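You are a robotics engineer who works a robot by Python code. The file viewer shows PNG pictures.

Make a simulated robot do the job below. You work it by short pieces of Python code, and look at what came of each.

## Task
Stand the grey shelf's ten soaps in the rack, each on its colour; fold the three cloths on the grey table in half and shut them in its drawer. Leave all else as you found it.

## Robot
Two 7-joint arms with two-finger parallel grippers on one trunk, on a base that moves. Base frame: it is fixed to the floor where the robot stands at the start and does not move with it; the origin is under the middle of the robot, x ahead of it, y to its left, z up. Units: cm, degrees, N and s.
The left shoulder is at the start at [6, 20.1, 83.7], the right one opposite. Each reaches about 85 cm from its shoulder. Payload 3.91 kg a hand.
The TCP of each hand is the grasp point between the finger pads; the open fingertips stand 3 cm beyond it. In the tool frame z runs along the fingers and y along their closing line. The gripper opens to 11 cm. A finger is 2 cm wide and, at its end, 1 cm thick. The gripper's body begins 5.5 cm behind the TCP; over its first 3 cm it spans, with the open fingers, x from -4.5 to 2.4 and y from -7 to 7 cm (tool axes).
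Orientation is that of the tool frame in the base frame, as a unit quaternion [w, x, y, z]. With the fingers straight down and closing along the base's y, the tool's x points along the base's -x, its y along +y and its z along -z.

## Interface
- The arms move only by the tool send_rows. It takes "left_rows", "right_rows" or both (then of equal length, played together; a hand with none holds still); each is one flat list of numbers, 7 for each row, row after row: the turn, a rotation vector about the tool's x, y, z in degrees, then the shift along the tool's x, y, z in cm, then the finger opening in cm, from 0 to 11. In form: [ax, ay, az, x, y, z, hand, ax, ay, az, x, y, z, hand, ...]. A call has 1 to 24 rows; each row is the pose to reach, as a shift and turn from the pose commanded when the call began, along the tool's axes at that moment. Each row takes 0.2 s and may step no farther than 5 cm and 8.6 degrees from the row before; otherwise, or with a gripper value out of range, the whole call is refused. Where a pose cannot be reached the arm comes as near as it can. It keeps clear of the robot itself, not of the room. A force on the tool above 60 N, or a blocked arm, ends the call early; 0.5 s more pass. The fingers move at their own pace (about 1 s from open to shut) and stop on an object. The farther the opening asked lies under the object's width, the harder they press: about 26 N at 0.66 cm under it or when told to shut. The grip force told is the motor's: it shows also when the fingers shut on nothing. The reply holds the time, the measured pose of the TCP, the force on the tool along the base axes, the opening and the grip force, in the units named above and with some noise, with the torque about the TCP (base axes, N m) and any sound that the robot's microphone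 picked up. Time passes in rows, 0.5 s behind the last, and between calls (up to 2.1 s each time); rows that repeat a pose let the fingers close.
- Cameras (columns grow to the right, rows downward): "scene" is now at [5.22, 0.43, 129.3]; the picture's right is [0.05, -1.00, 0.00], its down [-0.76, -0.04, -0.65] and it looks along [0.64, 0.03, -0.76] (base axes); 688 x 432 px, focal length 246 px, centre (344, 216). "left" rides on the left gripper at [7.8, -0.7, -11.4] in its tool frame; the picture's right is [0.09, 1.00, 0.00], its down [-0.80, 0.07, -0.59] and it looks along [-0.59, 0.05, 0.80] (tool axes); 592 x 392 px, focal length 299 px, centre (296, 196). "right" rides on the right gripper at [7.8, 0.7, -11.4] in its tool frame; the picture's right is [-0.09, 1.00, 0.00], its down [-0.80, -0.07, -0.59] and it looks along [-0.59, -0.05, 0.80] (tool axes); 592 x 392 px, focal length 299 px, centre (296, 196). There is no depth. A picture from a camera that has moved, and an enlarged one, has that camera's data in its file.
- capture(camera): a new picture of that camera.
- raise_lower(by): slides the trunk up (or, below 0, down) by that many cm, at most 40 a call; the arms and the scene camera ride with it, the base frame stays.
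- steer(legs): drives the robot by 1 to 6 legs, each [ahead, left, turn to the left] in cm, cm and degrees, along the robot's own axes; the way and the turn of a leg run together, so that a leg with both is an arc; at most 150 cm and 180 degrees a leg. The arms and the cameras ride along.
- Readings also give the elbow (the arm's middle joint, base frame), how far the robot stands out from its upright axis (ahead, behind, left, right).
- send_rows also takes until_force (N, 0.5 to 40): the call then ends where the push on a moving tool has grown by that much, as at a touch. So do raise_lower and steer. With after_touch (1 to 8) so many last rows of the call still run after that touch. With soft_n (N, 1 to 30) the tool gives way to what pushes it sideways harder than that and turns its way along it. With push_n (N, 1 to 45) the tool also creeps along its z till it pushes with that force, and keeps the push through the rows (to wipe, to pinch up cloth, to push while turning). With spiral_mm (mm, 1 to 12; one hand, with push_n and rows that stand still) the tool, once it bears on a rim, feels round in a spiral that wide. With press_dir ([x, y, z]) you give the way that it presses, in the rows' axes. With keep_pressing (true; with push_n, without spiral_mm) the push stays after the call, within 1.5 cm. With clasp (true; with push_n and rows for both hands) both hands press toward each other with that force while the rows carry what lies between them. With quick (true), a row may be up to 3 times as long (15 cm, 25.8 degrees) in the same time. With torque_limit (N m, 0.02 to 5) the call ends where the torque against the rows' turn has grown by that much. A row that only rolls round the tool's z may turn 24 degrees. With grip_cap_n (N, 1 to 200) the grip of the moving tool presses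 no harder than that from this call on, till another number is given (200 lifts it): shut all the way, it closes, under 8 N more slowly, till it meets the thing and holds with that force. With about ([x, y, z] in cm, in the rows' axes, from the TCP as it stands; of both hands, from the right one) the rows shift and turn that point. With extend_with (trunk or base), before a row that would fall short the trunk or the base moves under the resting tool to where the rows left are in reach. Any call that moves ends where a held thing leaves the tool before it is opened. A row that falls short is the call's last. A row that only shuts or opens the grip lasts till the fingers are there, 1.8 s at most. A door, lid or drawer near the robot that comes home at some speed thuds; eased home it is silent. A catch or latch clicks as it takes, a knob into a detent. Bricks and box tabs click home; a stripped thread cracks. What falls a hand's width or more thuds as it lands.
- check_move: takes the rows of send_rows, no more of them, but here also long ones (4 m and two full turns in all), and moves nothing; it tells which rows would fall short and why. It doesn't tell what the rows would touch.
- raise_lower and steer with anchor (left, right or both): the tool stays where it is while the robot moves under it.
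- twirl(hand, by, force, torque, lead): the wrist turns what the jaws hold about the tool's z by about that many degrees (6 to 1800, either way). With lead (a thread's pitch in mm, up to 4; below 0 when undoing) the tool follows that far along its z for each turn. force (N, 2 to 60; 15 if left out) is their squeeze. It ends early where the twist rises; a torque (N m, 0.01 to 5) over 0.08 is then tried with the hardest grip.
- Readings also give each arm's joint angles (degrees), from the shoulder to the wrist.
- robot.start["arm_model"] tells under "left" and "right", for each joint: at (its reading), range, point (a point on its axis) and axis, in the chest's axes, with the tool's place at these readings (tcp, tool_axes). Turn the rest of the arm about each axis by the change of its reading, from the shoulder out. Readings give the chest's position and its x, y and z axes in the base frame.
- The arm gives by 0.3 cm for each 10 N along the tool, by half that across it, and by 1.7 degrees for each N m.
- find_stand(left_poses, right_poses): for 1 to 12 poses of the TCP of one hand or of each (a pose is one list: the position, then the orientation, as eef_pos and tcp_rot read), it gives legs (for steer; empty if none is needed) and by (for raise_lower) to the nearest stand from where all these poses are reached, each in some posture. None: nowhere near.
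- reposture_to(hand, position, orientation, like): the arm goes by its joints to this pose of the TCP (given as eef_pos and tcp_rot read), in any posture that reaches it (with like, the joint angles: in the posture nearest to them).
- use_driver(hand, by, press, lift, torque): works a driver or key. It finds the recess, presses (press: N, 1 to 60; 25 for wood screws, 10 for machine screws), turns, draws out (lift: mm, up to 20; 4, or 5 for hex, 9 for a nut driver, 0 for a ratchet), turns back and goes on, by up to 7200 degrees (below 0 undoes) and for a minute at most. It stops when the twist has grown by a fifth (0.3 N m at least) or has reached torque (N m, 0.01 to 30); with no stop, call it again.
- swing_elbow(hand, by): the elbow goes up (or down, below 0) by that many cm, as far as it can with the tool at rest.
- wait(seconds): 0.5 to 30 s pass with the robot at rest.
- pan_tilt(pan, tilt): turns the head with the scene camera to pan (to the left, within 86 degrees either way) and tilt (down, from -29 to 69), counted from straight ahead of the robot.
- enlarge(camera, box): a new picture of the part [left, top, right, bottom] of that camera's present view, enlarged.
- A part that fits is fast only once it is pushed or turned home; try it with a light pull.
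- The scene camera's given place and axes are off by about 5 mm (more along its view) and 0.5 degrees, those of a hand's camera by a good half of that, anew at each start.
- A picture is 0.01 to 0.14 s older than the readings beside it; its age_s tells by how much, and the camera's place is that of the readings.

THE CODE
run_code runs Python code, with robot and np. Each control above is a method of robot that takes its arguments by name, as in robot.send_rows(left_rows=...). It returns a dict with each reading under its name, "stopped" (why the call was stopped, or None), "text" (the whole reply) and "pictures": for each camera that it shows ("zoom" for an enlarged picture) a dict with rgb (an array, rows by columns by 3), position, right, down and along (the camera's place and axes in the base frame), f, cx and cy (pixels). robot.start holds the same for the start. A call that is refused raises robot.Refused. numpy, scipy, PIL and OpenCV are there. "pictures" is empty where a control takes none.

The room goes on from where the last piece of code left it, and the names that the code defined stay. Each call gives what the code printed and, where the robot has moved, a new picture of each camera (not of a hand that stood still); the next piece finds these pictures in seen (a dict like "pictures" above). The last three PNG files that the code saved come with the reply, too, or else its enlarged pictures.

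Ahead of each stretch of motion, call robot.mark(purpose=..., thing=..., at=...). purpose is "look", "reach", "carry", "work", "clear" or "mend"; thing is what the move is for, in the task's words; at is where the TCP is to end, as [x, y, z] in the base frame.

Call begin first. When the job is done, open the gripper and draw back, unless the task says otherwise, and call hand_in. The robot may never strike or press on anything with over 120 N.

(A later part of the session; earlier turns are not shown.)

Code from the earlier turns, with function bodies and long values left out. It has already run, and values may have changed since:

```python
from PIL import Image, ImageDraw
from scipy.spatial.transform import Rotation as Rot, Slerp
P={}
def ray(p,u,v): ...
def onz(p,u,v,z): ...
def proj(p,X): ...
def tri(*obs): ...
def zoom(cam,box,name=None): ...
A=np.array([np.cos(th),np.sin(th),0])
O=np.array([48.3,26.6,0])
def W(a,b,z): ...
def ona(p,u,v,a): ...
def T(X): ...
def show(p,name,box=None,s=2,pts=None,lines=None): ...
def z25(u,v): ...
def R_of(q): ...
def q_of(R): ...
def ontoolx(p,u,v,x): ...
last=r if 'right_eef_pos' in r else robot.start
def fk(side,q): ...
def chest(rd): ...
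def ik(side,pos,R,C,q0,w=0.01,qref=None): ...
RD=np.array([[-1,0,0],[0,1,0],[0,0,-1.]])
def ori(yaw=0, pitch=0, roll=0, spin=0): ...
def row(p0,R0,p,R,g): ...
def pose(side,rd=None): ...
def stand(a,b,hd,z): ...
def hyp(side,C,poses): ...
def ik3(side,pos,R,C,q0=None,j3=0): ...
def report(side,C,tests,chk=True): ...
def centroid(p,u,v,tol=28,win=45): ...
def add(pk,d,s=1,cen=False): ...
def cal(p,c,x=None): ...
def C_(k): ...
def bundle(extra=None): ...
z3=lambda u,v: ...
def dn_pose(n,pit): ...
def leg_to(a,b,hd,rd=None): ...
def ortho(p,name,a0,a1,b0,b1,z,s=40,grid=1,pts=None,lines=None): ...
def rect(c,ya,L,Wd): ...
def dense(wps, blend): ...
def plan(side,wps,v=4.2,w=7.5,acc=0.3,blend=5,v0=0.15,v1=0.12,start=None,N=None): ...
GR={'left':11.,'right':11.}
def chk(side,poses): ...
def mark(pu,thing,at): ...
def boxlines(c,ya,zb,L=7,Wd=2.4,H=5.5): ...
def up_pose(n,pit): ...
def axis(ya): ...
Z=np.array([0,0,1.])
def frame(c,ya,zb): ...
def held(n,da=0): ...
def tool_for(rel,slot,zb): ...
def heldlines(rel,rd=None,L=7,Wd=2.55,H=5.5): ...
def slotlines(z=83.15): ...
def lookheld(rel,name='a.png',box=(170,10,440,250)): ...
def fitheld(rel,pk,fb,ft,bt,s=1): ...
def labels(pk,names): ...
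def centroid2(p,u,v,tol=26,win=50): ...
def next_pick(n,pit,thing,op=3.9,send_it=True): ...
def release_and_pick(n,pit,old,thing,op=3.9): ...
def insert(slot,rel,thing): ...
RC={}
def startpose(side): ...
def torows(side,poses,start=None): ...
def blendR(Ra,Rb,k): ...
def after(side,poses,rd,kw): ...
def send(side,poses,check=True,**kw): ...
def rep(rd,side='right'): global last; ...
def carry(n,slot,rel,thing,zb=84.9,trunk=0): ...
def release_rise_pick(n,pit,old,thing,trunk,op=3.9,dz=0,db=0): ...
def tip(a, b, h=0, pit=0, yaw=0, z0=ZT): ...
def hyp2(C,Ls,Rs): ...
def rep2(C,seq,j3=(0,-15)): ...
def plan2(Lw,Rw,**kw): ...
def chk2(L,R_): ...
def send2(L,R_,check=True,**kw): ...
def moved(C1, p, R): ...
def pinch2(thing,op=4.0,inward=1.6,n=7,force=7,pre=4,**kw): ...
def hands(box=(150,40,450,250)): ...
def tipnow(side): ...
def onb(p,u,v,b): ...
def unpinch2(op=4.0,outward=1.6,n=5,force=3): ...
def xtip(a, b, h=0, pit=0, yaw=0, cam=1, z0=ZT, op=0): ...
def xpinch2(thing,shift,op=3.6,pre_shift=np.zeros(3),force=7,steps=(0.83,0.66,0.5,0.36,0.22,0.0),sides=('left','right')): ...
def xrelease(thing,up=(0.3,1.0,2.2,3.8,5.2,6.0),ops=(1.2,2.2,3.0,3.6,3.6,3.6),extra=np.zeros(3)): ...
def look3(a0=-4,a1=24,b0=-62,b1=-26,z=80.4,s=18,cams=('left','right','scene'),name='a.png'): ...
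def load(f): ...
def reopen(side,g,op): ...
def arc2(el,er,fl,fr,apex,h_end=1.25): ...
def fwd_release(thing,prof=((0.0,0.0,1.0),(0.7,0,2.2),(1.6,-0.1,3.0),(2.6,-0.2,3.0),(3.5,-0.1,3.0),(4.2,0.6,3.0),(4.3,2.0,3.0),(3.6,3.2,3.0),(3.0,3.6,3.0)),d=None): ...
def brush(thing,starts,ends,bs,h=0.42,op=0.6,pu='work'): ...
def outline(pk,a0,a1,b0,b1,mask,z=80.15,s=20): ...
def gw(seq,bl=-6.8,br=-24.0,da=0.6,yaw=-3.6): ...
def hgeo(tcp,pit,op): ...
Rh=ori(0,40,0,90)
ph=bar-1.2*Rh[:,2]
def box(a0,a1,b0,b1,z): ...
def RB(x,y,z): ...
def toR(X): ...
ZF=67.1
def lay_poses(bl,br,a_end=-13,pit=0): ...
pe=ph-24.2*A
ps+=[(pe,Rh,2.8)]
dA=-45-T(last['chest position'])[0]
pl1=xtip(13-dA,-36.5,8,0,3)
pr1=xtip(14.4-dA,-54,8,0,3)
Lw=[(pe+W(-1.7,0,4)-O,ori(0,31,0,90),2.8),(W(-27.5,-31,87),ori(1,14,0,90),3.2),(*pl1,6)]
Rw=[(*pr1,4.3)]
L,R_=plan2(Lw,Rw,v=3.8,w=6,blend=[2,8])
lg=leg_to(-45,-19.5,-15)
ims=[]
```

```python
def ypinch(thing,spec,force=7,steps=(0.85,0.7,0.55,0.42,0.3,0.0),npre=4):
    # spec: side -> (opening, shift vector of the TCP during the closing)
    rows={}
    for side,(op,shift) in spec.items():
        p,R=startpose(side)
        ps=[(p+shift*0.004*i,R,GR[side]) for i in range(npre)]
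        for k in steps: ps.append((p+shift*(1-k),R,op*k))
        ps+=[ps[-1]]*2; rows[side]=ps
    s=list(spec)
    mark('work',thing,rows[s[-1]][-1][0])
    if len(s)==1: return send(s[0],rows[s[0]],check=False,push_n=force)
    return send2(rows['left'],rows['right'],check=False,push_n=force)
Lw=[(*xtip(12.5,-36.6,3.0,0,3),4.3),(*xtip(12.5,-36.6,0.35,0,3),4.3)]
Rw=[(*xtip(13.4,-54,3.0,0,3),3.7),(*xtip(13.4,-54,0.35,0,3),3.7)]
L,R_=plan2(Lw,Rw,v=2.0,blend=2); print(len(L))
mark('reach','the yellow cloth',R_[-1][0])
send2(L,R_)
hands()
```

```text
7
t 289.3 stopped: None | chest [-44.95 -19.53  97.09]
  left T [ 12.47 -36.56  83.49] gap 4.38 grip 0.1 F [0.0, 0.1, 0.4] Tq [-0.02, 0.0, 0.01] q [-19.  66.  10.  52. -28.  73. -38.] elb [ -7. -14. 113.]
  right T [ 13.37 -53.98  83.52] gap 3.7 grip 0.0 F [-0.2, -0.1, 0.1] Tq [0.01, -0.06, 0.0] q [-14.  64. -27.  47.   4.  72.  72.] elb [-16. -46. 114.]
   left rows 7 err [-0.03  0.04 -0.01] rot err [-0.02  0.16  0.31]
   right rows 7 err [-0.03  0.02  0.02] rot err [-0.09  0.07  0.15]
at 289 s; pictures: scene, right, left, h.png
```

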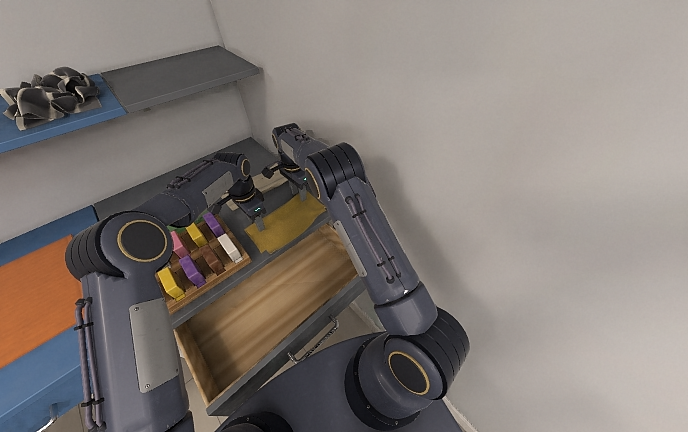

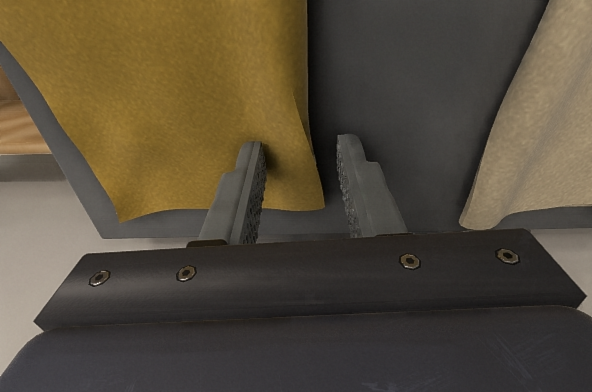

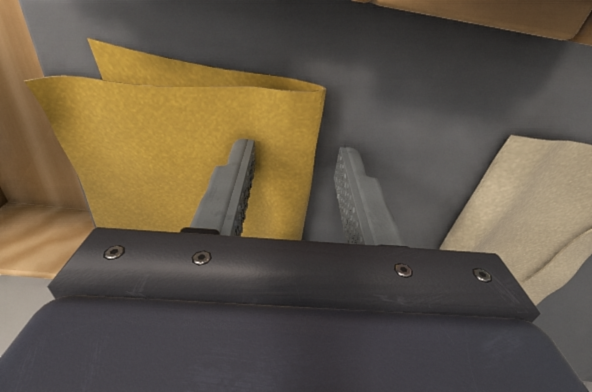

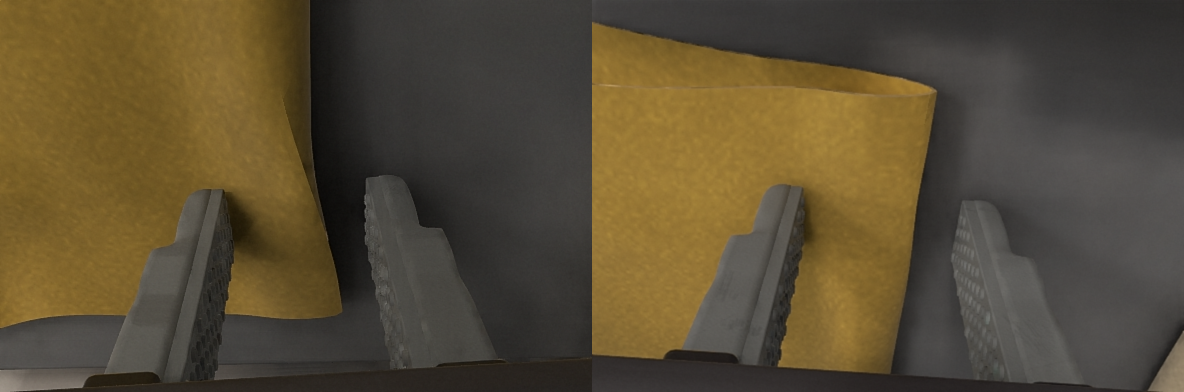

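```python
ax=axis(3); print(T(O+ax))
ypinch('the yellow cloth',{'left':(4.38,0.45*ax),'right':(3.7,-1.1*ax)})
hands()
```

```text
[1.   0.05 0.  ]
t 291.9 stopped: None | chest [-45.03 -19.5   97.09]
  left T [ 12.73 -36.69  83.28] gap 0.8 grip 12.4 F [-4.5, -1.0, 8.0] Tq [-0.04, 0.23, 0.03] q [-19.  68.   9.  50. -28.  74. -38.] elb [ -7. -14. 113.]
  right T [ 12.49 -54.    83.21] gap 0.38 grip 9.1 F [4.6, 0.7, 6.5] Tq [-0.04, -0.12, 0.04] q [-14.  62. -27.  51.   4.  70.  72.] elb [-16. -46. 114.]
   left rows 12 err [-0.19 -0.14 -0.21] rot err [ 0.48  0.12 -0.2 ]
   right rows 12 err [ 0.22  0.04 -0.31] rot err [-0.36 -0.01  0.06]
at 292 s; pictures: scene, right, left, h.png
```

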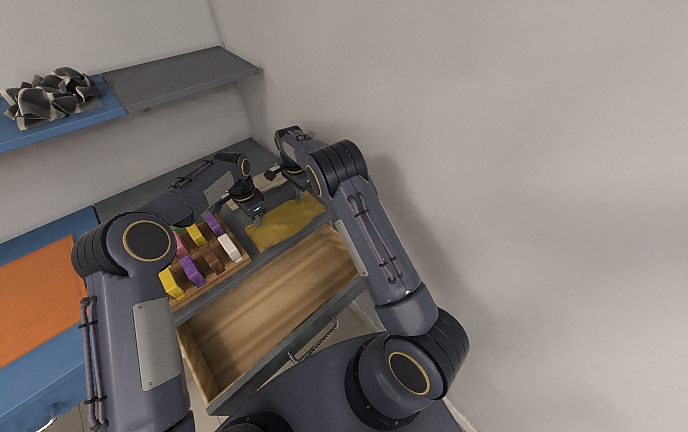

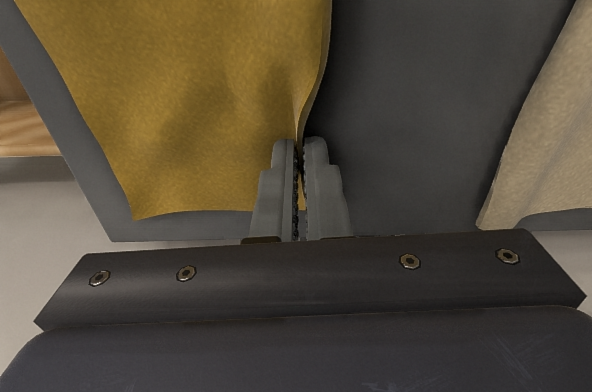

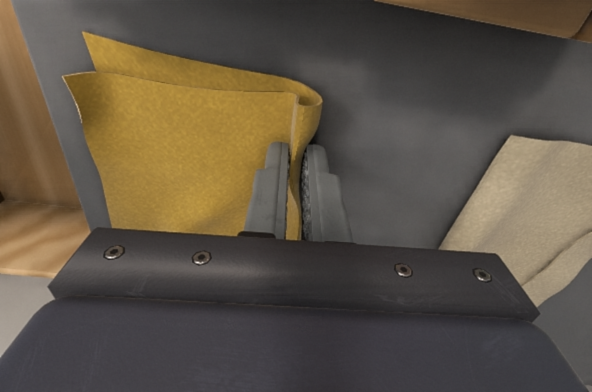

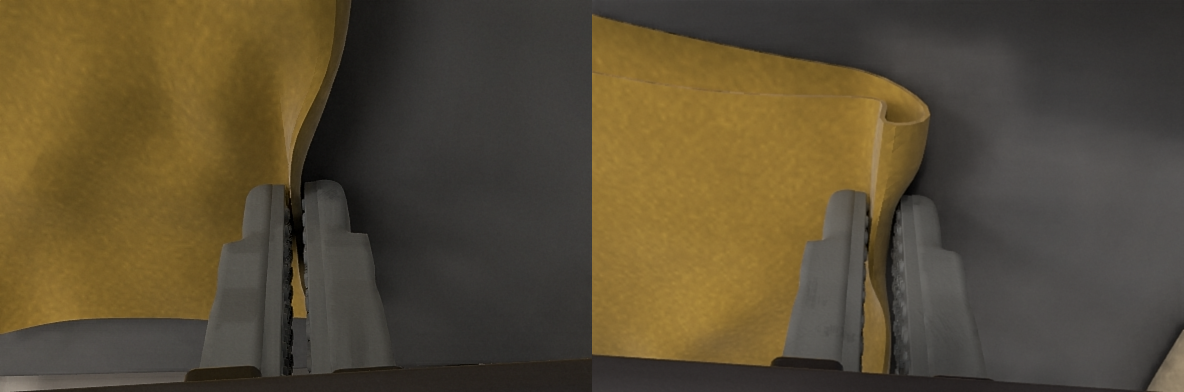

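```python
look3(-2,18,-61,-29,80.4,s=16)
```

```text
at 292 s; pictures: a.png
```

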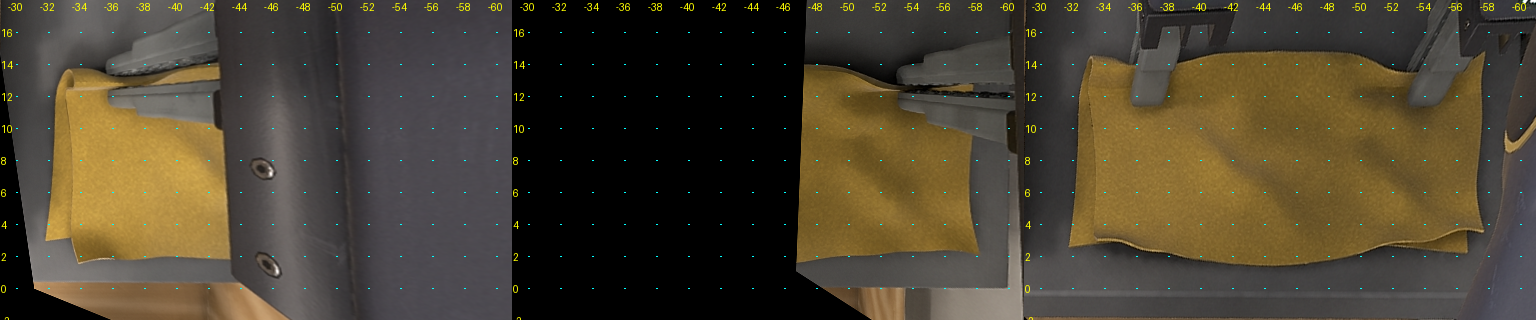

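```python
pl,_=pose('left'); pr,_=pose('right'); tl,tr=T(pl),T(pr)
span=np.linalg.norm(pl-pr); print(span)
def two(a,b,z,yaw,pit=0,sp=None,g=0,yh=None):
    # both hands side by side: middle of the fingertips (a,b), tip height z, line turned by yaw
    sp=sp or span; y=np.radians(yaw); d=np.array([-np.sin(y),np.cos(y)])*sp/2
    yh=yaw if yh is None else yh
    return (*xtip(a+d[0],b+d[1],0,pit,yh,z0=z),g),(*xtip(a-d[0],b-d[1],0,pit,yh,z0=z),g)
def path2(seq,**kw):
    Ws=[two(*s) if not isinstance(s,dict) else two(**s) for s in seq]
    return plan2([w[0] for w in Ws],[w[1] for w in Ws],**kw)
am,bm=(tl[0]+tr[0])/2,(tl[1]+tr[1])/2
seq=[dict(a=am-0.6,b=bm,z=85,yaw=-0.8,yh=3),dict(a=7,b=bm+1,z=92.5,yaw=0,yh=2),dict(a=-4.2,b=-41.2,z=92.5,yaw=0),dict(a=-4.2,b=-41.0,z=83.5,yaw=0),dict(a=-2.4,b=-41.0,z=79.3,yaw=0)]
L,R_=path2(seq,v=2.3,blend=[4,4,4.5,3],acc=0.2); print(len(L),chk2(L,R_))
for (p,R,g),(p2,_,_) in zip(L,R_): print(T(p+3*R[:,2]).round(1),round(np.linalg.norm(p-p2),1),end=' ')
```

```text
17.313795077914026
20 every row is in reach
[ 12.6 -36.7  80.8] 17.3 [ 12.5 -36.7  81.8] 17.3 [ 12.2 -36.6  83.2] 17.3 [ 11.6 -36.6  85. ] 17.3 [ 10.7 -36.4  87.1] 17.3 [  9.4 -36.2  88.9] 17.3 [  8.  -35.9  90.7] 17.3 [  6.2 -35.4  91.9] 17.3 [  4.1 -34.9  92.4] 17.3 [  1.9 -34.3  92.5] 17.3 [ -0.3 -33.6  92.5] 17.3 [ -2.4 -33.   92. ] 17.3 [ -3.8 -32.6  90.3] 17.3 [ -4.2 -32.4  88.1] 17.3 [ -4.2 -32.4  85.9] 17.3 [ -3.9 -32.4  83.7] 17.3 [ -3.5 -32.3  81.9] 17.3 [ -3.  -32.3  80.6] 17.3 [ -2.6 -32.3  79.8] 17.3 [ -2.4 -32.3  79.3] 17.3
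at 292 s; pictures: scene
```

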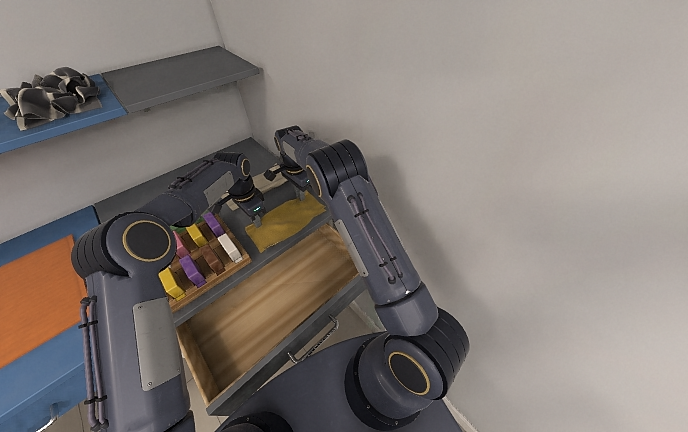

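```python
mark('carry','the yellow cloth',R_[-1][0])
send2(L,R_)
uv=proj(C_('s4'),[W(-2.4,b,z) for b in (-26,-56) for z in (66,82)]); print(uv)
lo=uv.min(0); hi=uv.max(0)
zoom('scene',[int(lo[0])-5,int(lo[1])-5,int(hi[0])+5,int(hi[1])+5],'s5')
for c in ('left','right'): P[c[0]+'5']=robot.capture(camera=c)['pictures'][c]
```

```text
t 296.3 stopped: None | chest [-45.01 -19.51  97.09]
  left T [ -2.2  -32.21  81.91] gap 0.23 grip 26.1 F [0.1, -0.2, -0.1] Tq [0.01, 0.03, 0.02] q [-24.  49.   8.  94. -30.  52. -23.] elb [-12.  -9. 122.]
  right T [ -2.63 -49.66  81.99] gap 0.25 grip 5.6 F [0.3, -0.1, -0.3] Tq [0.01, 0.03, 0.01] q [-26.  42. -30.  97.  -1.  46.  79.] elb [-25. -45. 124.]
   left rows 20 err [ 0.2   0.14 -0.39] rot err [ 0.02 -0.16 -0.48]
   right rows 20 err [-0.23  0.   -0.31] rot err [ 0.18 -0.15  0.09]
[[264.65 297.52]
 [249.88 274.78]
 [334.95 243.64]
 [333.51 216.26]]
at 296 s; pictures: scene, right, left, 501_zoom.png
```

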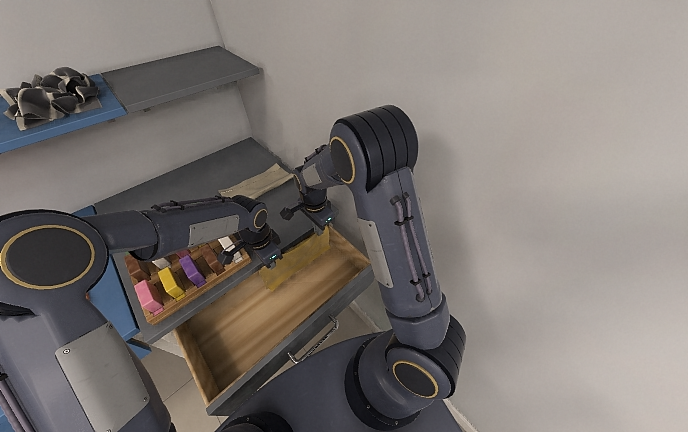

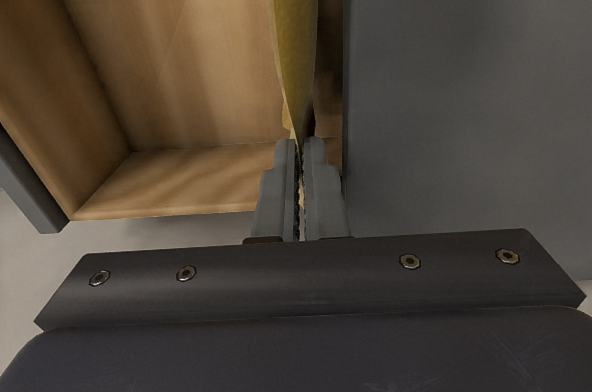

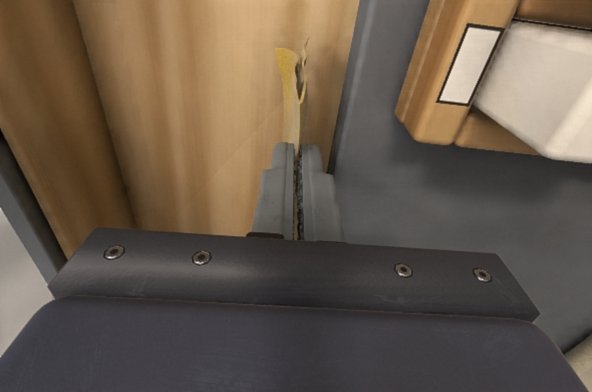

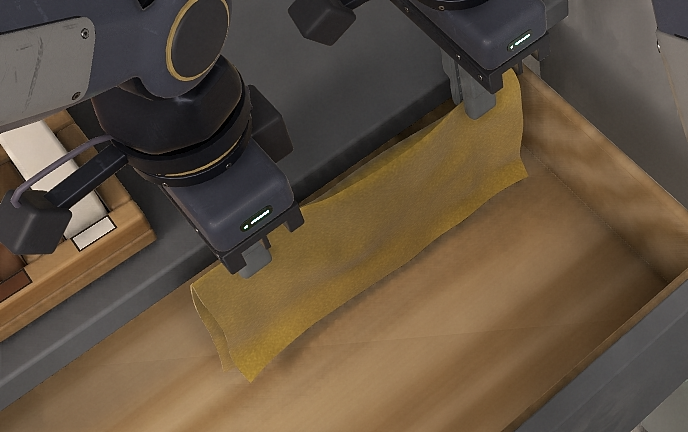

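```python
s,l=C_('s5'),C_('l5')
for n,a_,b_ in (('near',(250,381),(276,48)),('far',(223,369),(307,38))):
    X,e=tri((s,*a_),(l,*b_)); print(n,T(X),e)
for u,v in ((250,381),(300,335),(400,267),(470,215),(527,176)):
    print([T(ona(s,u,v,a)).round(1) for a in (-2.4,-3.4)])
show(s,'a.png',box=(170,250,330,400),s=5)
```

```text
near [ -3.9  -28.56  69.32] [0.0, 0.0]
far [ -1.7  -27.74  68.8 ] [0.02, 0.02]
[array([ -2.4, -28.7,  66.4]), array([ -3.4, -28.6,  68.3])]
[array([ -2.4, -33. ,  67.3]), array([ -3.4, -32.8,  69.3])]
[array([ -2.4, -41.4,  66.3]), array([ -3.4, -41. ,  68.3])]
[array([ -2.4, -47.9,  66.1]), array([ -3.4, -47.3,  68.1])]
[array([ -2.4, -53.6,  65.5]), array([ -3.4, -52.8,  67.5])]
at 296 s; pictures: a.png
```

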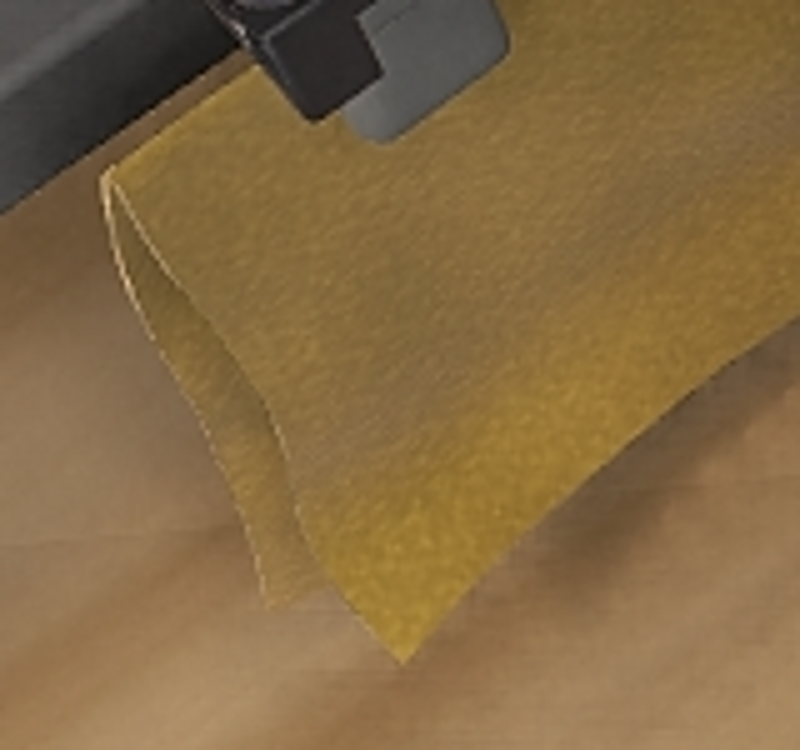

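```python
r=C_('r5')
print('wall top inner',T(onz(r,75,213,77)),'panel',T(onz(r,55,233,77.3)),'floor corner',T(onz(r,133,152,ZF)))
def layseq(b,L0=10.2,z0=ZF,a_end=-14.8,h_end=1.8):
    return [dict(a=-2.6,b=b,z=z0+L0-0.3,yaw=0),dict(a=-6.9,b=b,z=z0+L0-1.6,yaw=0),dict(a=a_end,b=b,z=z0+h_end,yaw=0)]
span=17.4
L,R_=path2(layseq(-41.0),v=1.25,blend=[1.2,2.5],acc=0.3,v1=0.25); print(len(L),chk2(L,R_))
for (p,R,g) in L: print((T(p+3*R[:,2])-[0,0,ZF]).round(1)[[0,2]],end=' ')
```

```text
wall top inner [-18.97 -54.17  77.  ] panel [-21.14 -55.65  77.3 ] floor corner [-19.46 -54.63  67.1 ]
16 every row is in reach
[-2.3 11.5] [-2.4 10.8] [-3.   9.9] [-4.1  9.4] [-5.3  9.1] [-6.4  8.6] [-7.4  8. ] [-8.4  7.3] [-9.3  6.5] [-10.2   5.7] [-11.1   5. ] [-12.    4.2] [-13.    3.4] [-13.8   2.6] [-14.4   2.1] [-14.8   1.8]
at 297 s; pictures: scene
```

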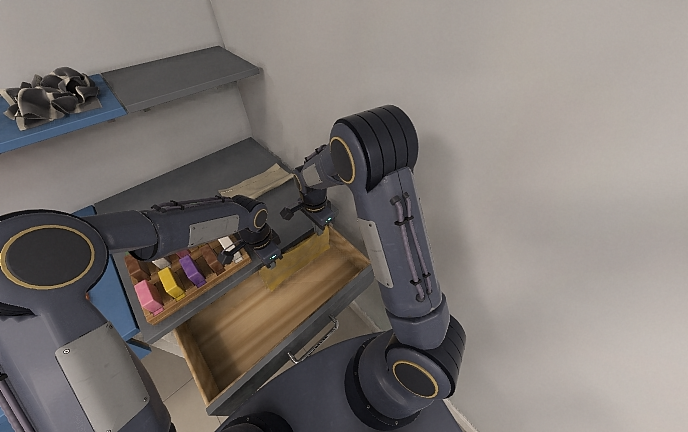

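```python
P['s6']=robot.capture(camera='scene')['pictures']['scene']
def dl(D):
    f=1.0-D
    return [box(f,f+1.8,-55.55,-4.1,77.3),[W(f+2.55,-54.8,77),W(f+2.55,-54.8,ZF),W(0,-54.8,ZF)],[W(f,-22.8,71.1),W(f-3.5,-22.8,71.1),W(f-3.5,-37,71.1),W(f,-37,71.1)]]
show(C_('s3'),'t1.bmp',box=(170,210,370,400),s=3.4,lines=dl(24.26)); show(C_('s6'),'t2.bmp',box=(190,235,390,425),s=3.4,lines=dl(24.26))
Image.fromarray(np.hstack([np.array(Image.open('t1.bmp')),np.array(Image.open('t2.bmp'))])).save('a.png')
show(C_('r3'),'t1.bmp',box=(0,0,200,260),s=3,lines=dl(24.26)); show(C_('r5'),'t2.bmp',box=(0,0,200,260),s=3,lines=dl(24.26))
Image.fromarray(np.hstack([np.array(Image.open('t1.bmp')),np.array(Image.open('t2.bmp'))])).save('b.png')
```

```text
at 297 s; pictures: a.png, b.png
```

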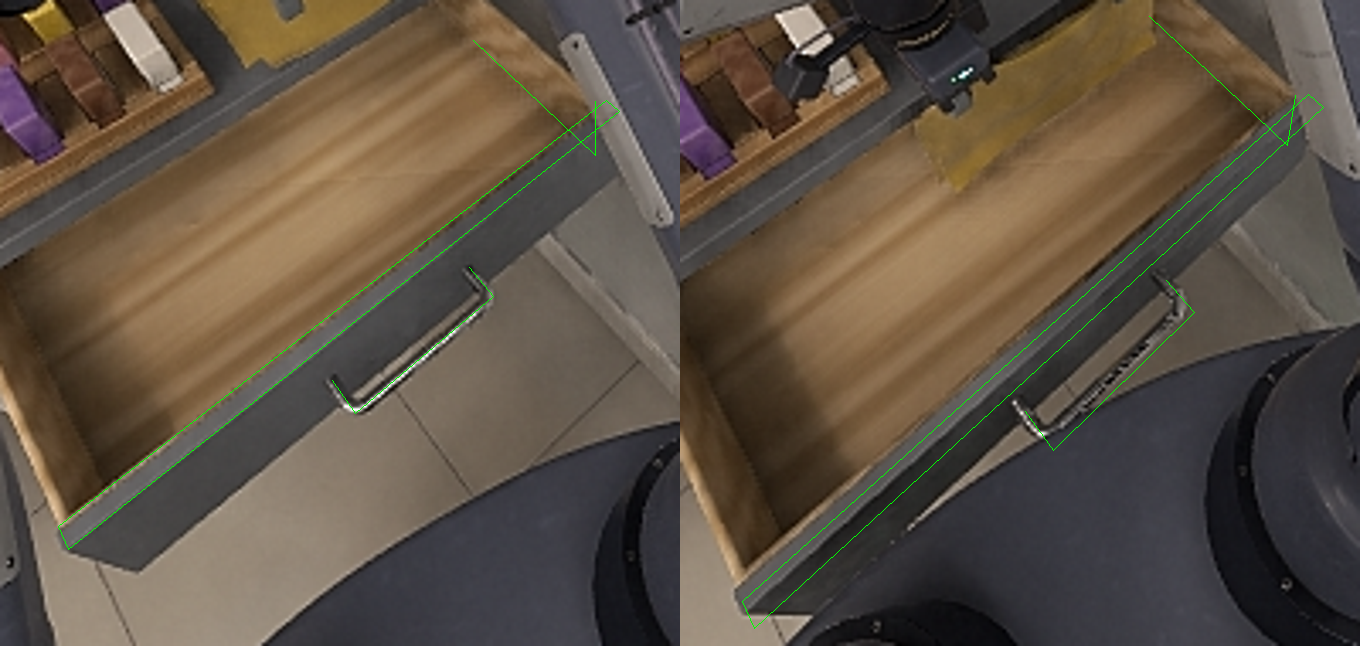

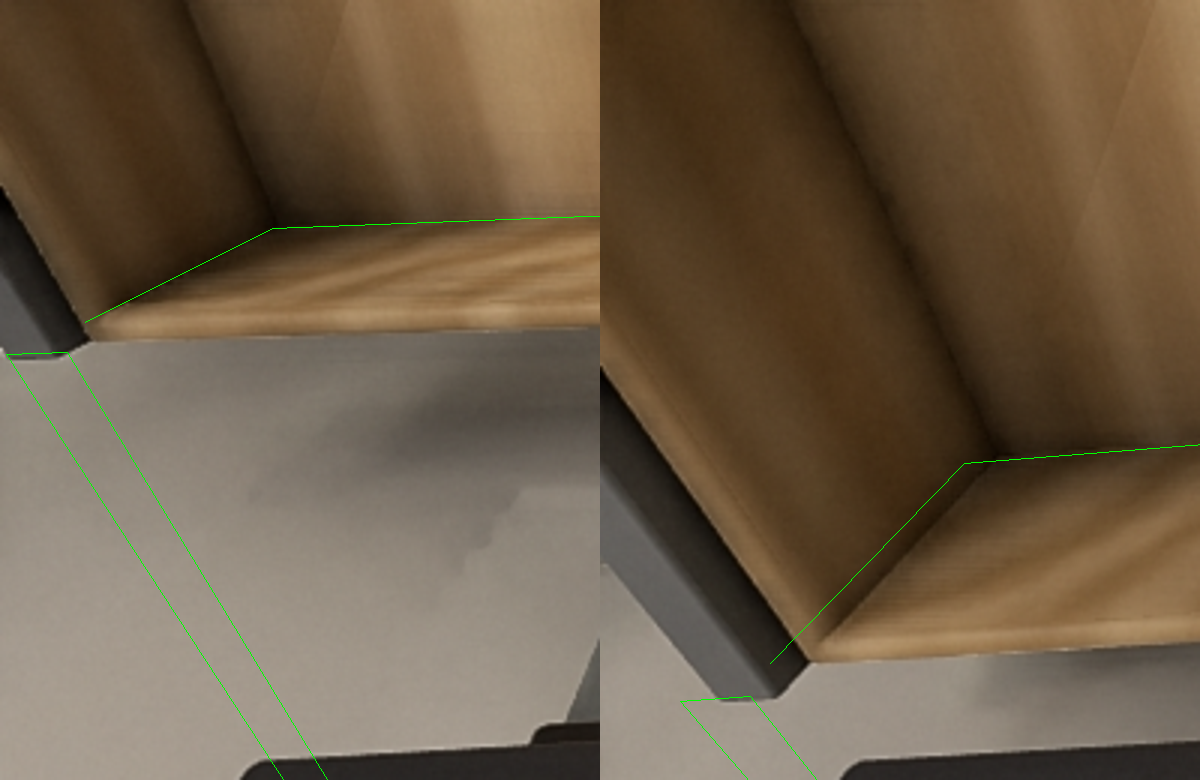

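```python
show(C_('r4'),'t1.bmp',box=(0,0,200,200),s=3,lines=dl(24.26))
show(C_('s4'),'t2.bmp',box=(190,232,390,432),s=3,lines=dl(23.2)); show(C_('s6'),'t3.bmp',box=(190,232,390,432),s=3,lines=dl(23.2))
Image.fromarray(np.hstack([np.array(Image.open(f)) for f in ('t2.bmp','t3.bmp')])).save('a.png')
import re
cp,cR=chest(last)
def probe(dz,y=8,tilt=55,side='left',x0=30,x1=6,spin=90):
    # fingertips point back toward the robot, tilted from the vertical
    p0,R0=pose(side)
    Rc=cR@Rot.from_euler('y',np.radians(tilt)).as_matrix()@RD@Rot.from_euler('z',np.radians(spin)).as_matrix()
    rows=row(p0,R0,cp+cR@np.array([36,y+10,-8]),cR@RD@Rot.from_euler('z',np.radians(spin)).as_matrix(),0)
    xs=np.arange(x0,x1,-1.5)
    for x in xs: rows+=row(p0,R0,cp+cR@np.array([x,y,dz])-3*Rc[:,2],Rc,0)
    t=robot.check_move(**{side+'_rows':[float(v) for v in rows]})['text']
    m=re.search(r'\(row (\d+): ([^;]*); short by ([\d.]+)',t)
    return (dz,xs[int(m.group(1))-2] if m and int(m.group(1))>1 else None,m.group(2) if m else t[:80],m.group(3) if m else '')
for dz in (-14,-18,-22,-26,-30,-34,-38,-42): print(probe(dz,y=4))
```

```text
(-14, None, 'every row is in reach', '')
(-18, np.float64(18.0), "the arm would meet the robot's body", '1.0')
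(-22, np.float64(18.0), "the arm would meet the robot's body", '1.0')
(-26, np.float64(18.0), "the arm would meet the robot's body", '0.7')
(-30, np.float64(13.5), "the arm would meet the robot's body", '1.1')
(-34, np.float64(13.5), "the arm would meet the robot's body", '1.1')
(-38, None, 'every row is in reach', '')
(-42, None, 'every row is in reach', '')
at 297 s; pictures: scene, a.png
```

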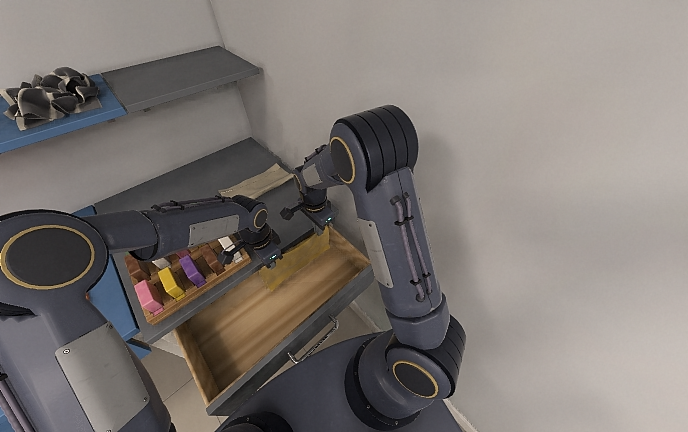

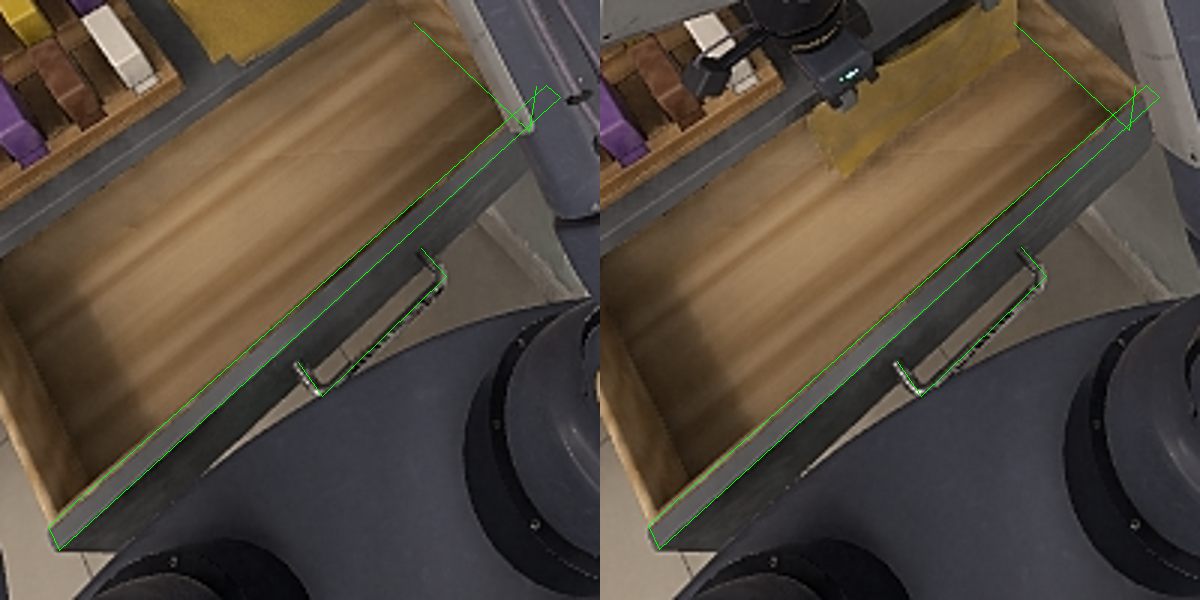

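```python
for spin in (90,0,180):
  for tilt in (70,):
    for dz in (-25,-26,-27,-28,-29,-30,-32,-34,-36): print(spin,tilt,probe(dz,y=4,tilt=tilt,x0=24,x1=9,spin=spin))
```

```text
90 70 (-25, np.float64(18.0), "the arm would meet the robot's body", '0.8')
90 70 (-26, np.float64(18.0), "the arm would meet the robot's body", '0.7')
90 70 (-27, np.float64(15.0), "the arm would meet the robot's body", '1.2')
90 70 (-28, np.float64(13.5), "the arm would meet the robot's body", '1.0')
90 70 (-29, np.float64(10.5), "the arm would meet the robot's body", '1.8')
90 70 (-30, np.float64(10.5), "the arm would meet the robot's body", '1.8')
90 70 (-32, np.float64(10.5), "the arm would meet the robot's body", '1.8')
90 70 (-34, None, 'every row is in reach', '')
90 70 (-36, None, 'every row is in reach', '')
0 70 (-25, np.float64(18.0), "the arm would meet the robot's body", '0.8')
0 70 (-26, np.float64(16.5), "the arm would meet the robot's body", '1.7')
0 70 (-27, np.float64(15.0), "the arm would meet the robot's body", '0.7')
0 70 (-28, np.float64(12.0), "the arm would meet the robot's body", '1.0')
0 70 (-29, np.float64(10.5), "the arm would meet the robot's body", '0.7')
0 70 (-30, np.float64(10.5), "the arm would meet the robot's body", '0.7')
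0 70 (-32, None, 'every row is in reach', '')
0 70 (-34, None, 'every row is in reach', '')
0 70 (-36, None, 'every row is in reach', '')
180 70 (-25, np.float64(18.0), "the arm would meet the robot's body", '0.8')
180 70 (-26, np.float64(16.5), "the arm would meet the robot's body", '1.7')
180 70 (-27, np.float64(15.0), "the arm would meet the robot's body", '0.7')
180 70 (-28, np.float64(12.0), "the arm would meet the robot's body", '1.0')
180 70 (-29, np.float64(10.5), "the arm would meet the robot's body", '1.0')
180 70 (-30, np.float64(10.5), "the arm would meet the robot's body", '1.0')
180 70 (-32, np.float64(10.5), "the arm would meet the robot's body", '1.0')
180 70 (-34, None, 'every row is in reach', '')
180 70 (-36, None, 'every row is in reach', '')
at 297 s; pictures: scene
```

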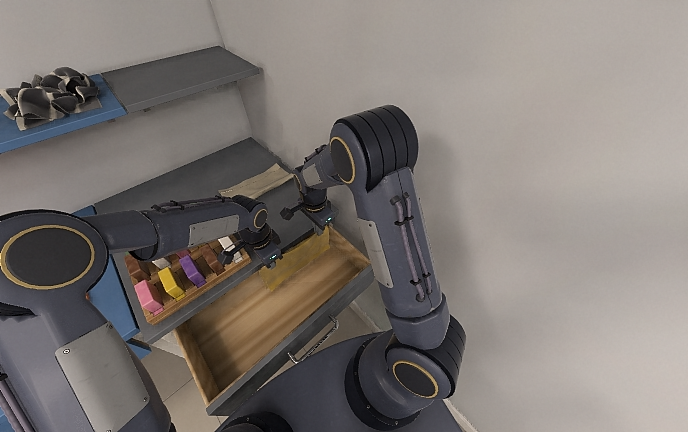

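```python
L,R_=path2(layseq(-41.0,a_end=-14.5,h_end=2.15),v=1.25,blend=[1.2,2.5],acc=0.3,v1=0.25); print(len(L))
mark('carry','the yellow cloth',R_[-1][0])
send2(L,R_)
for c in ('left','right'): P[c[0]+'6']=robot.capture(camera=c)['pictures'][c]
zoom('scene',[240,215,380,330],'s6')
```

```text
16
t 300.4 stopped: None | chest [-45.07 -19.53  97.09]
  left T [-14.5  -32.37  72.29] gap 0.23 grip 26.4 F [0.4, 0.0, 0.6] Tq [0.0, 0.06, 0.02] q [-38.  57.   1. 112. -36.  29.  -2.] elb [-15. -17. 120.]
  right T [-14.56 -49.74  72.27] gap 0.25 grip 5.8 F [0.0, 0.0, -0.3] Tq [-0.01, -0.01, 0.02] q [-20.  44. -29. 122.  -1.  17.  74.] elb [-24. -47. 123.]
   left rows 16 err [-0.   -0.07  0.04] rot err [ 0.09 -0.07  0.  ]
   right rows 16 err [-0.06 -0.04  0.02] rot err [0.16 0.02 0.09]
at 300 s; pictures: scene, right, left, 549_zoom.png
```

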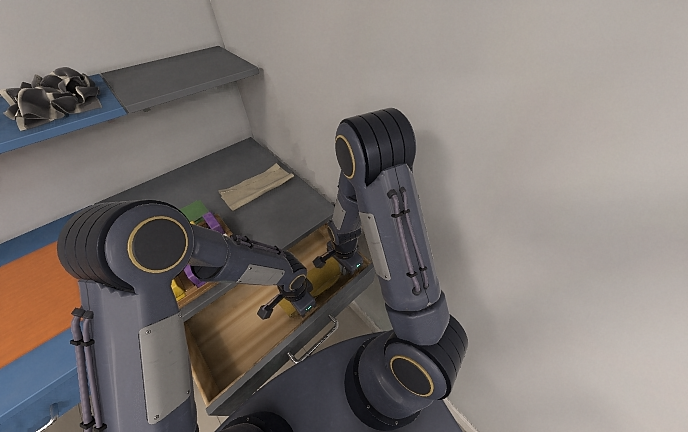

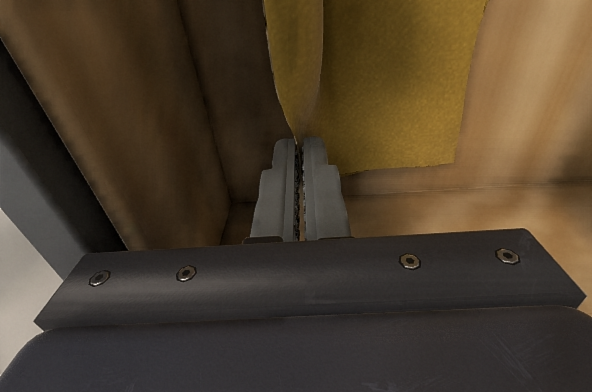

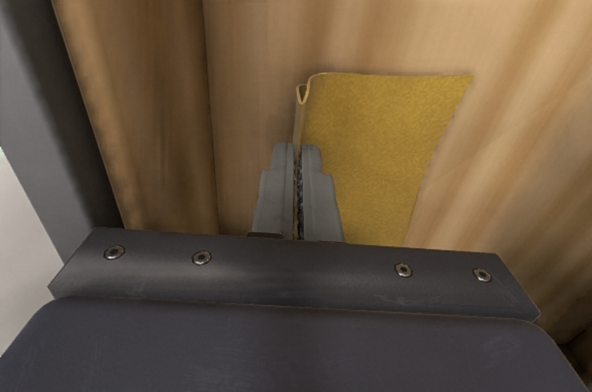

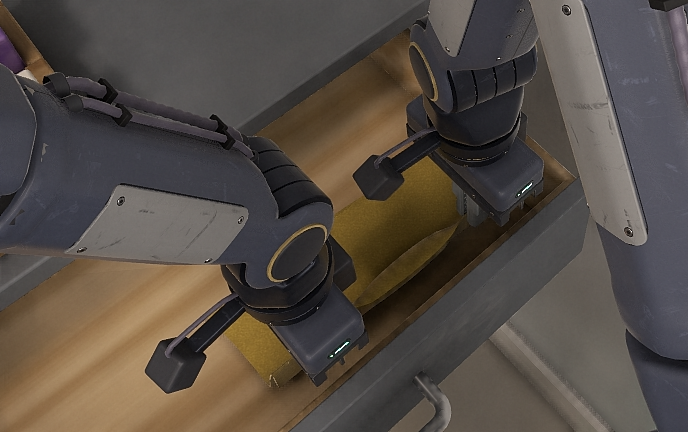

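```python
def release(b,a0=-14.5,h0=2.15,z0=ZF,up=9,op=2.4):
    seq=[(a0-0.3,h0,op*0.6),(a0-0.7,h0,op),(a0-1.1,h0,op),(a0-1.5,h0+0.05,op),(a0-1.75,h0+0.3,op),(a0-1.8,h0+1.2,op),(a0-1.7,h0+3,op),(a0-1.3,h0+5.5,op),(a0-0.8,h0+up-1,op),(a0-0.5,h0+up,op)]
    Ws=[two(a,b,z0+h,0,g=g) for a,h,g in seq]
    return [w[0] for w in Ws],[w[1] for w in Ws]
L,R_=release(-41.05,up=8); print(chk2(L,R_))
mark('clear','the yellow cloth',R_[-1][0]+9*Z)
send2(L,R_)
rep(robot.raise_lower(by=9),'both')
look3(-21,2,-57,-25,ZF+0.3,s=16)
```

```text
every row is in reach
t 303.0 stopped: None | chest [-45.08 -19.52  97.09]
  left T [-15.07 -32.35  80.22] gap 2.42 grip 0.0 F [-0.1, 0.0, 0.4] Tq [-0.01, -0.02, 0.0] q [-37.  46.   7. 112. -31.  41.  -6.] elb [-17. -12. 124.]
  right T [-14.97 -49.81  80.26] gap 2.35 grip 0.0 F [0.2, 0.1, -0.4] Tq [-0.02, 0.01, 0.0] q [-31.  30. -37. 123.  -4.  32.  77.] elb [-31. -46. 128.]
   left rows 10 err [-0.07  0.   -0.03] rot err [ 0.18 -0.15  0.  ]
   right rows 10 err [ 0.03 -0.06  0.01] rot err [0.16 0.02 0.09]
t 304.6 stopped: None | chest [-45.06 -19.53 106.12]
  left T [-15.05 -32.35  89.17] gap 2.42 grip 0.1 F [0.1, -0.1, 0.1] Tq [0.0, 0.01, 0.01] q [-37.  46.   8. 112. -32.  41.  -5.] elb [-17. -12. 133.]
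  right T [-15.   -49.81  89.21] gap 2.35 grip 0.0 F [0.3, 0.0, -0.1] Tq [-0.02, 0.02, 0.0] q [-30.  30. -37. 123.  -5.  31.  77.] elb [-31. -46. 136.]
at 305 s; pictures: scene, right, left, a.png
```

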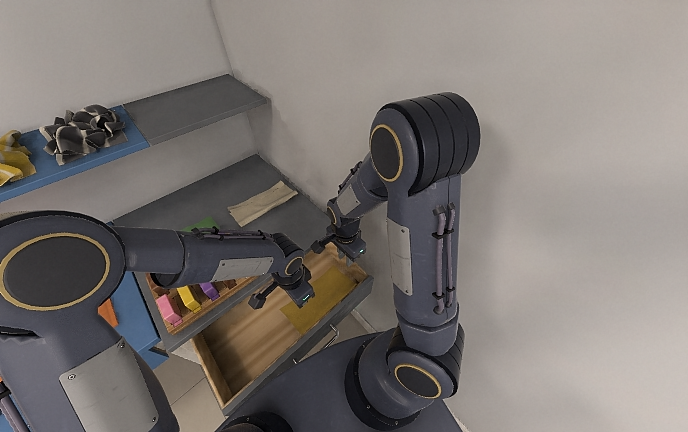

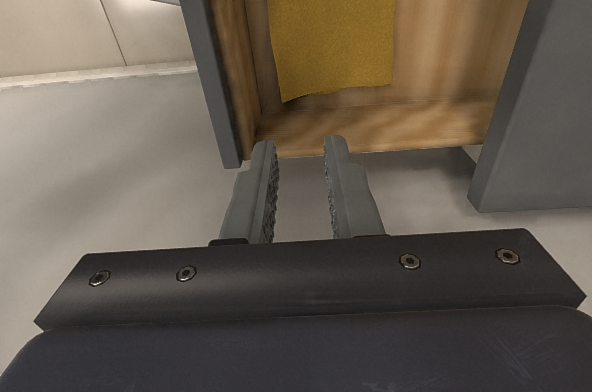

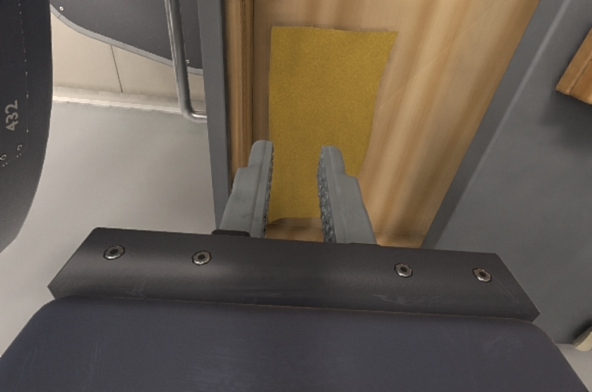

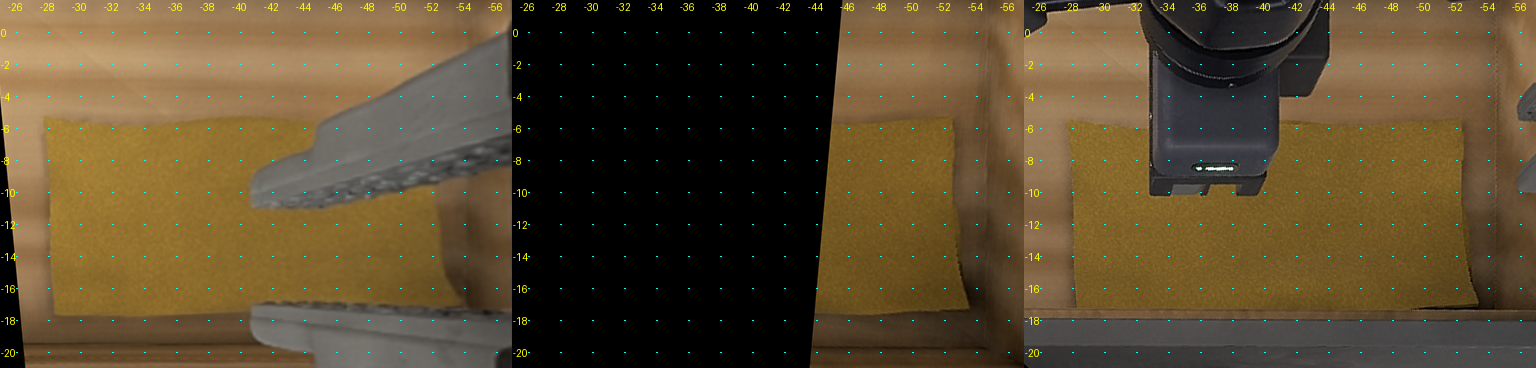

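```python
l=C_('lc'); cp,cR=chest(last)
for u,v in ((53,20),(52,100),(42,180)):
    o,d=ray(l,u,v); o2,d2=cR.T@(o-cp),cR.T@d
    print([ (o2+d2*(dz-o2[2])/d2[2]).round(1).tolist() for dz in (-23,-25,-27)])
P['l7']=P['lc']
z1=zoom('left',[255,10,415,110])['rgb']; z2=zoom('right',[255,30,415,130])['rgb']
Image.fromarray(np.hstack([z1,z2])).save('a.png')
zz=zoom('scene',[272,290,322,340],'s7'); show(zz,'b.png',s=1.5)
for dz in (-33,-35,-37,-40): print(probe(dz,y=4,tilt=70,x0=24,x1=1,spin=0))
```

```text
[[18.6, -3.0, -23.0], [17.4, -3.7, -25.0], [16.1, -4.4, -27.0]]
[[18.2, -7.6, -23.0], [16.9, -8.8, -25.0], [15.5, -10.0, -27.0]]
[[16.9, -14.1, -23.0], [15.4, -16.0, -25.0], [14.0, -18.0, -27.0]]
(-33, np.float64(7.5), "the arm would meet the robot's body", '0.9')
(-35, np.float64(7.5), "the arm would meet the robot's body", '0.9')
(-37, np.float64(7.5), "the arm would meet the robot's body", '0.9')
(-40, np.float64(6.0), "the arm would meet the robot's body", '1.0')
at 305 s; pictures: scene, a.png, b.png
```

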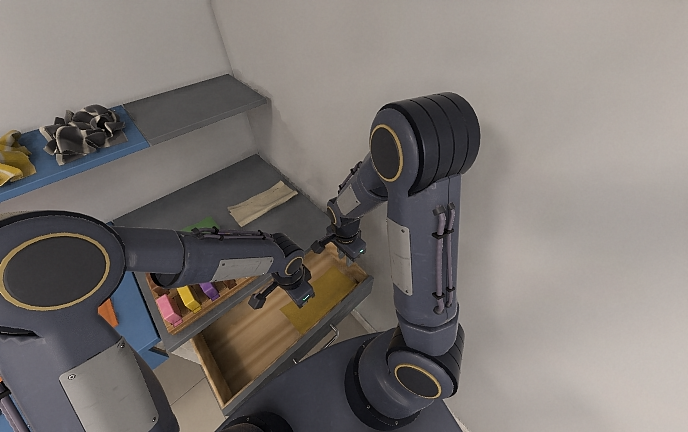

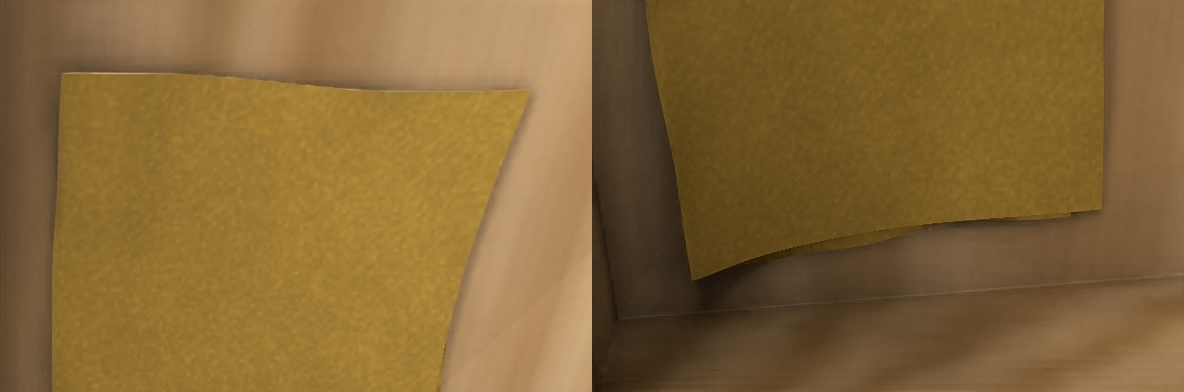

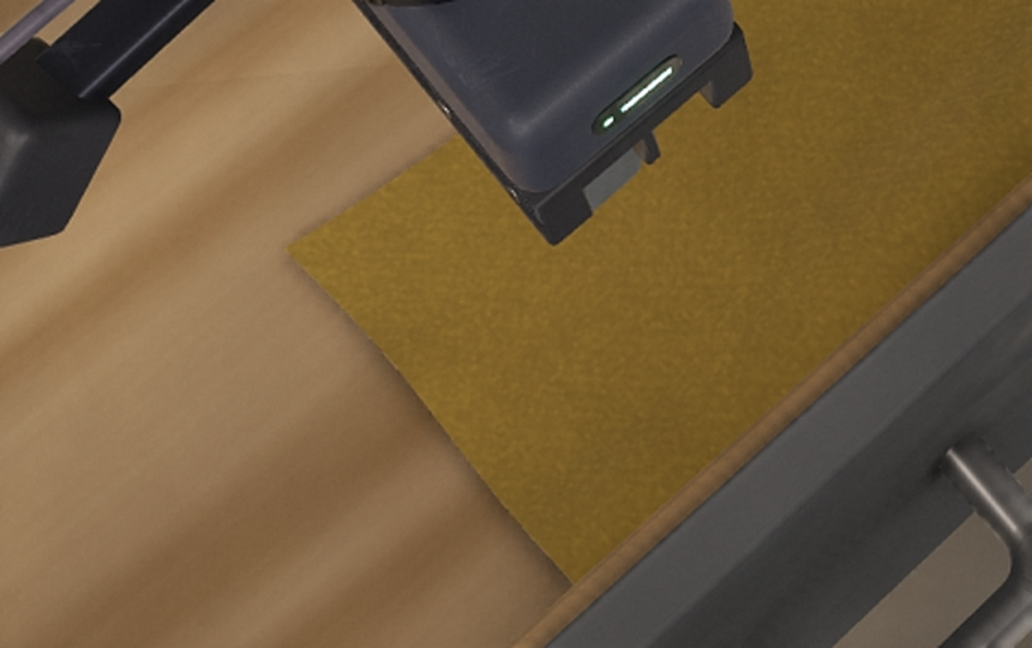

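```python
a_t=-37.5; dA=a_t-T(last['chest position'])[0]
pl1=xtip(24-dA,-37.6,8,0,-2.5); pr1=xtip(23.2-dA,-54.4,8,0,-2.5)
Lw=[(*xtip(-4,-35,8.5,0,-1),4.5),(*pl1,8.5)]; Rw=[(*xtip(-4,-52.2,8.5,0,-1),4.5),(*pr1,8.5)]
L,R_=plan2(Lw,Rw,v=4.0,blend=8); print(len(L),chk2(L,R_))
rep2(chest(last),{'end':(pl1,pr1)},j3=(8,-27))
mark('reach','the beige cloth',W(23.2,-54.4,91.2))
send2(L,R_)
for c in ('scene','left','right'): P[c[0]+'8']=robot.capture(camera=c)['pictures'][c]
lg=leg_to(a_t,-19.5,-15); print(lg)
```

```text
11 every row is in reach
end: l [-19.  77.   8.  33. -27.  80. -50.] e0.0 elb[ -6. -17. 117.] | r [-11.  71. -27.  34.   5.  77.  78.] e0.0 elb[-14. -47. 119.] | 
t 307.8 stopped: None | chest [-44.92 -19.55 106.12]
  left T [ 16.47 -37.58  91.28] gap 8.6 grip 0.0 F [-0.1, 0.3, 0.9] Tq [-0.05, 0.0, 0.01] q [-18.  76.  10.  34. -29.  79. -48.] elb [ -6. -16. 118.]
  right T [ 15.68 -54.32  91.15] gap 8.57 grip 0.0 F [0.0, -0.2, 0.1] Tq [0.02, -0.01, -0.01] q [-12.  70. -27.  36.   6.  76.  78.] elb [-14. -46. 119.]
   left rows 11 err [0.03 0.02 0.13] rot err [-0.26  0.22  0.11]
   right rows 11 err [0.04 0.08 0.  ] rot err [ 0.1  -0.24  0.02]
[7.15, 1.97, -0.0]
at 308 s; pictures: scene, right, left
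```

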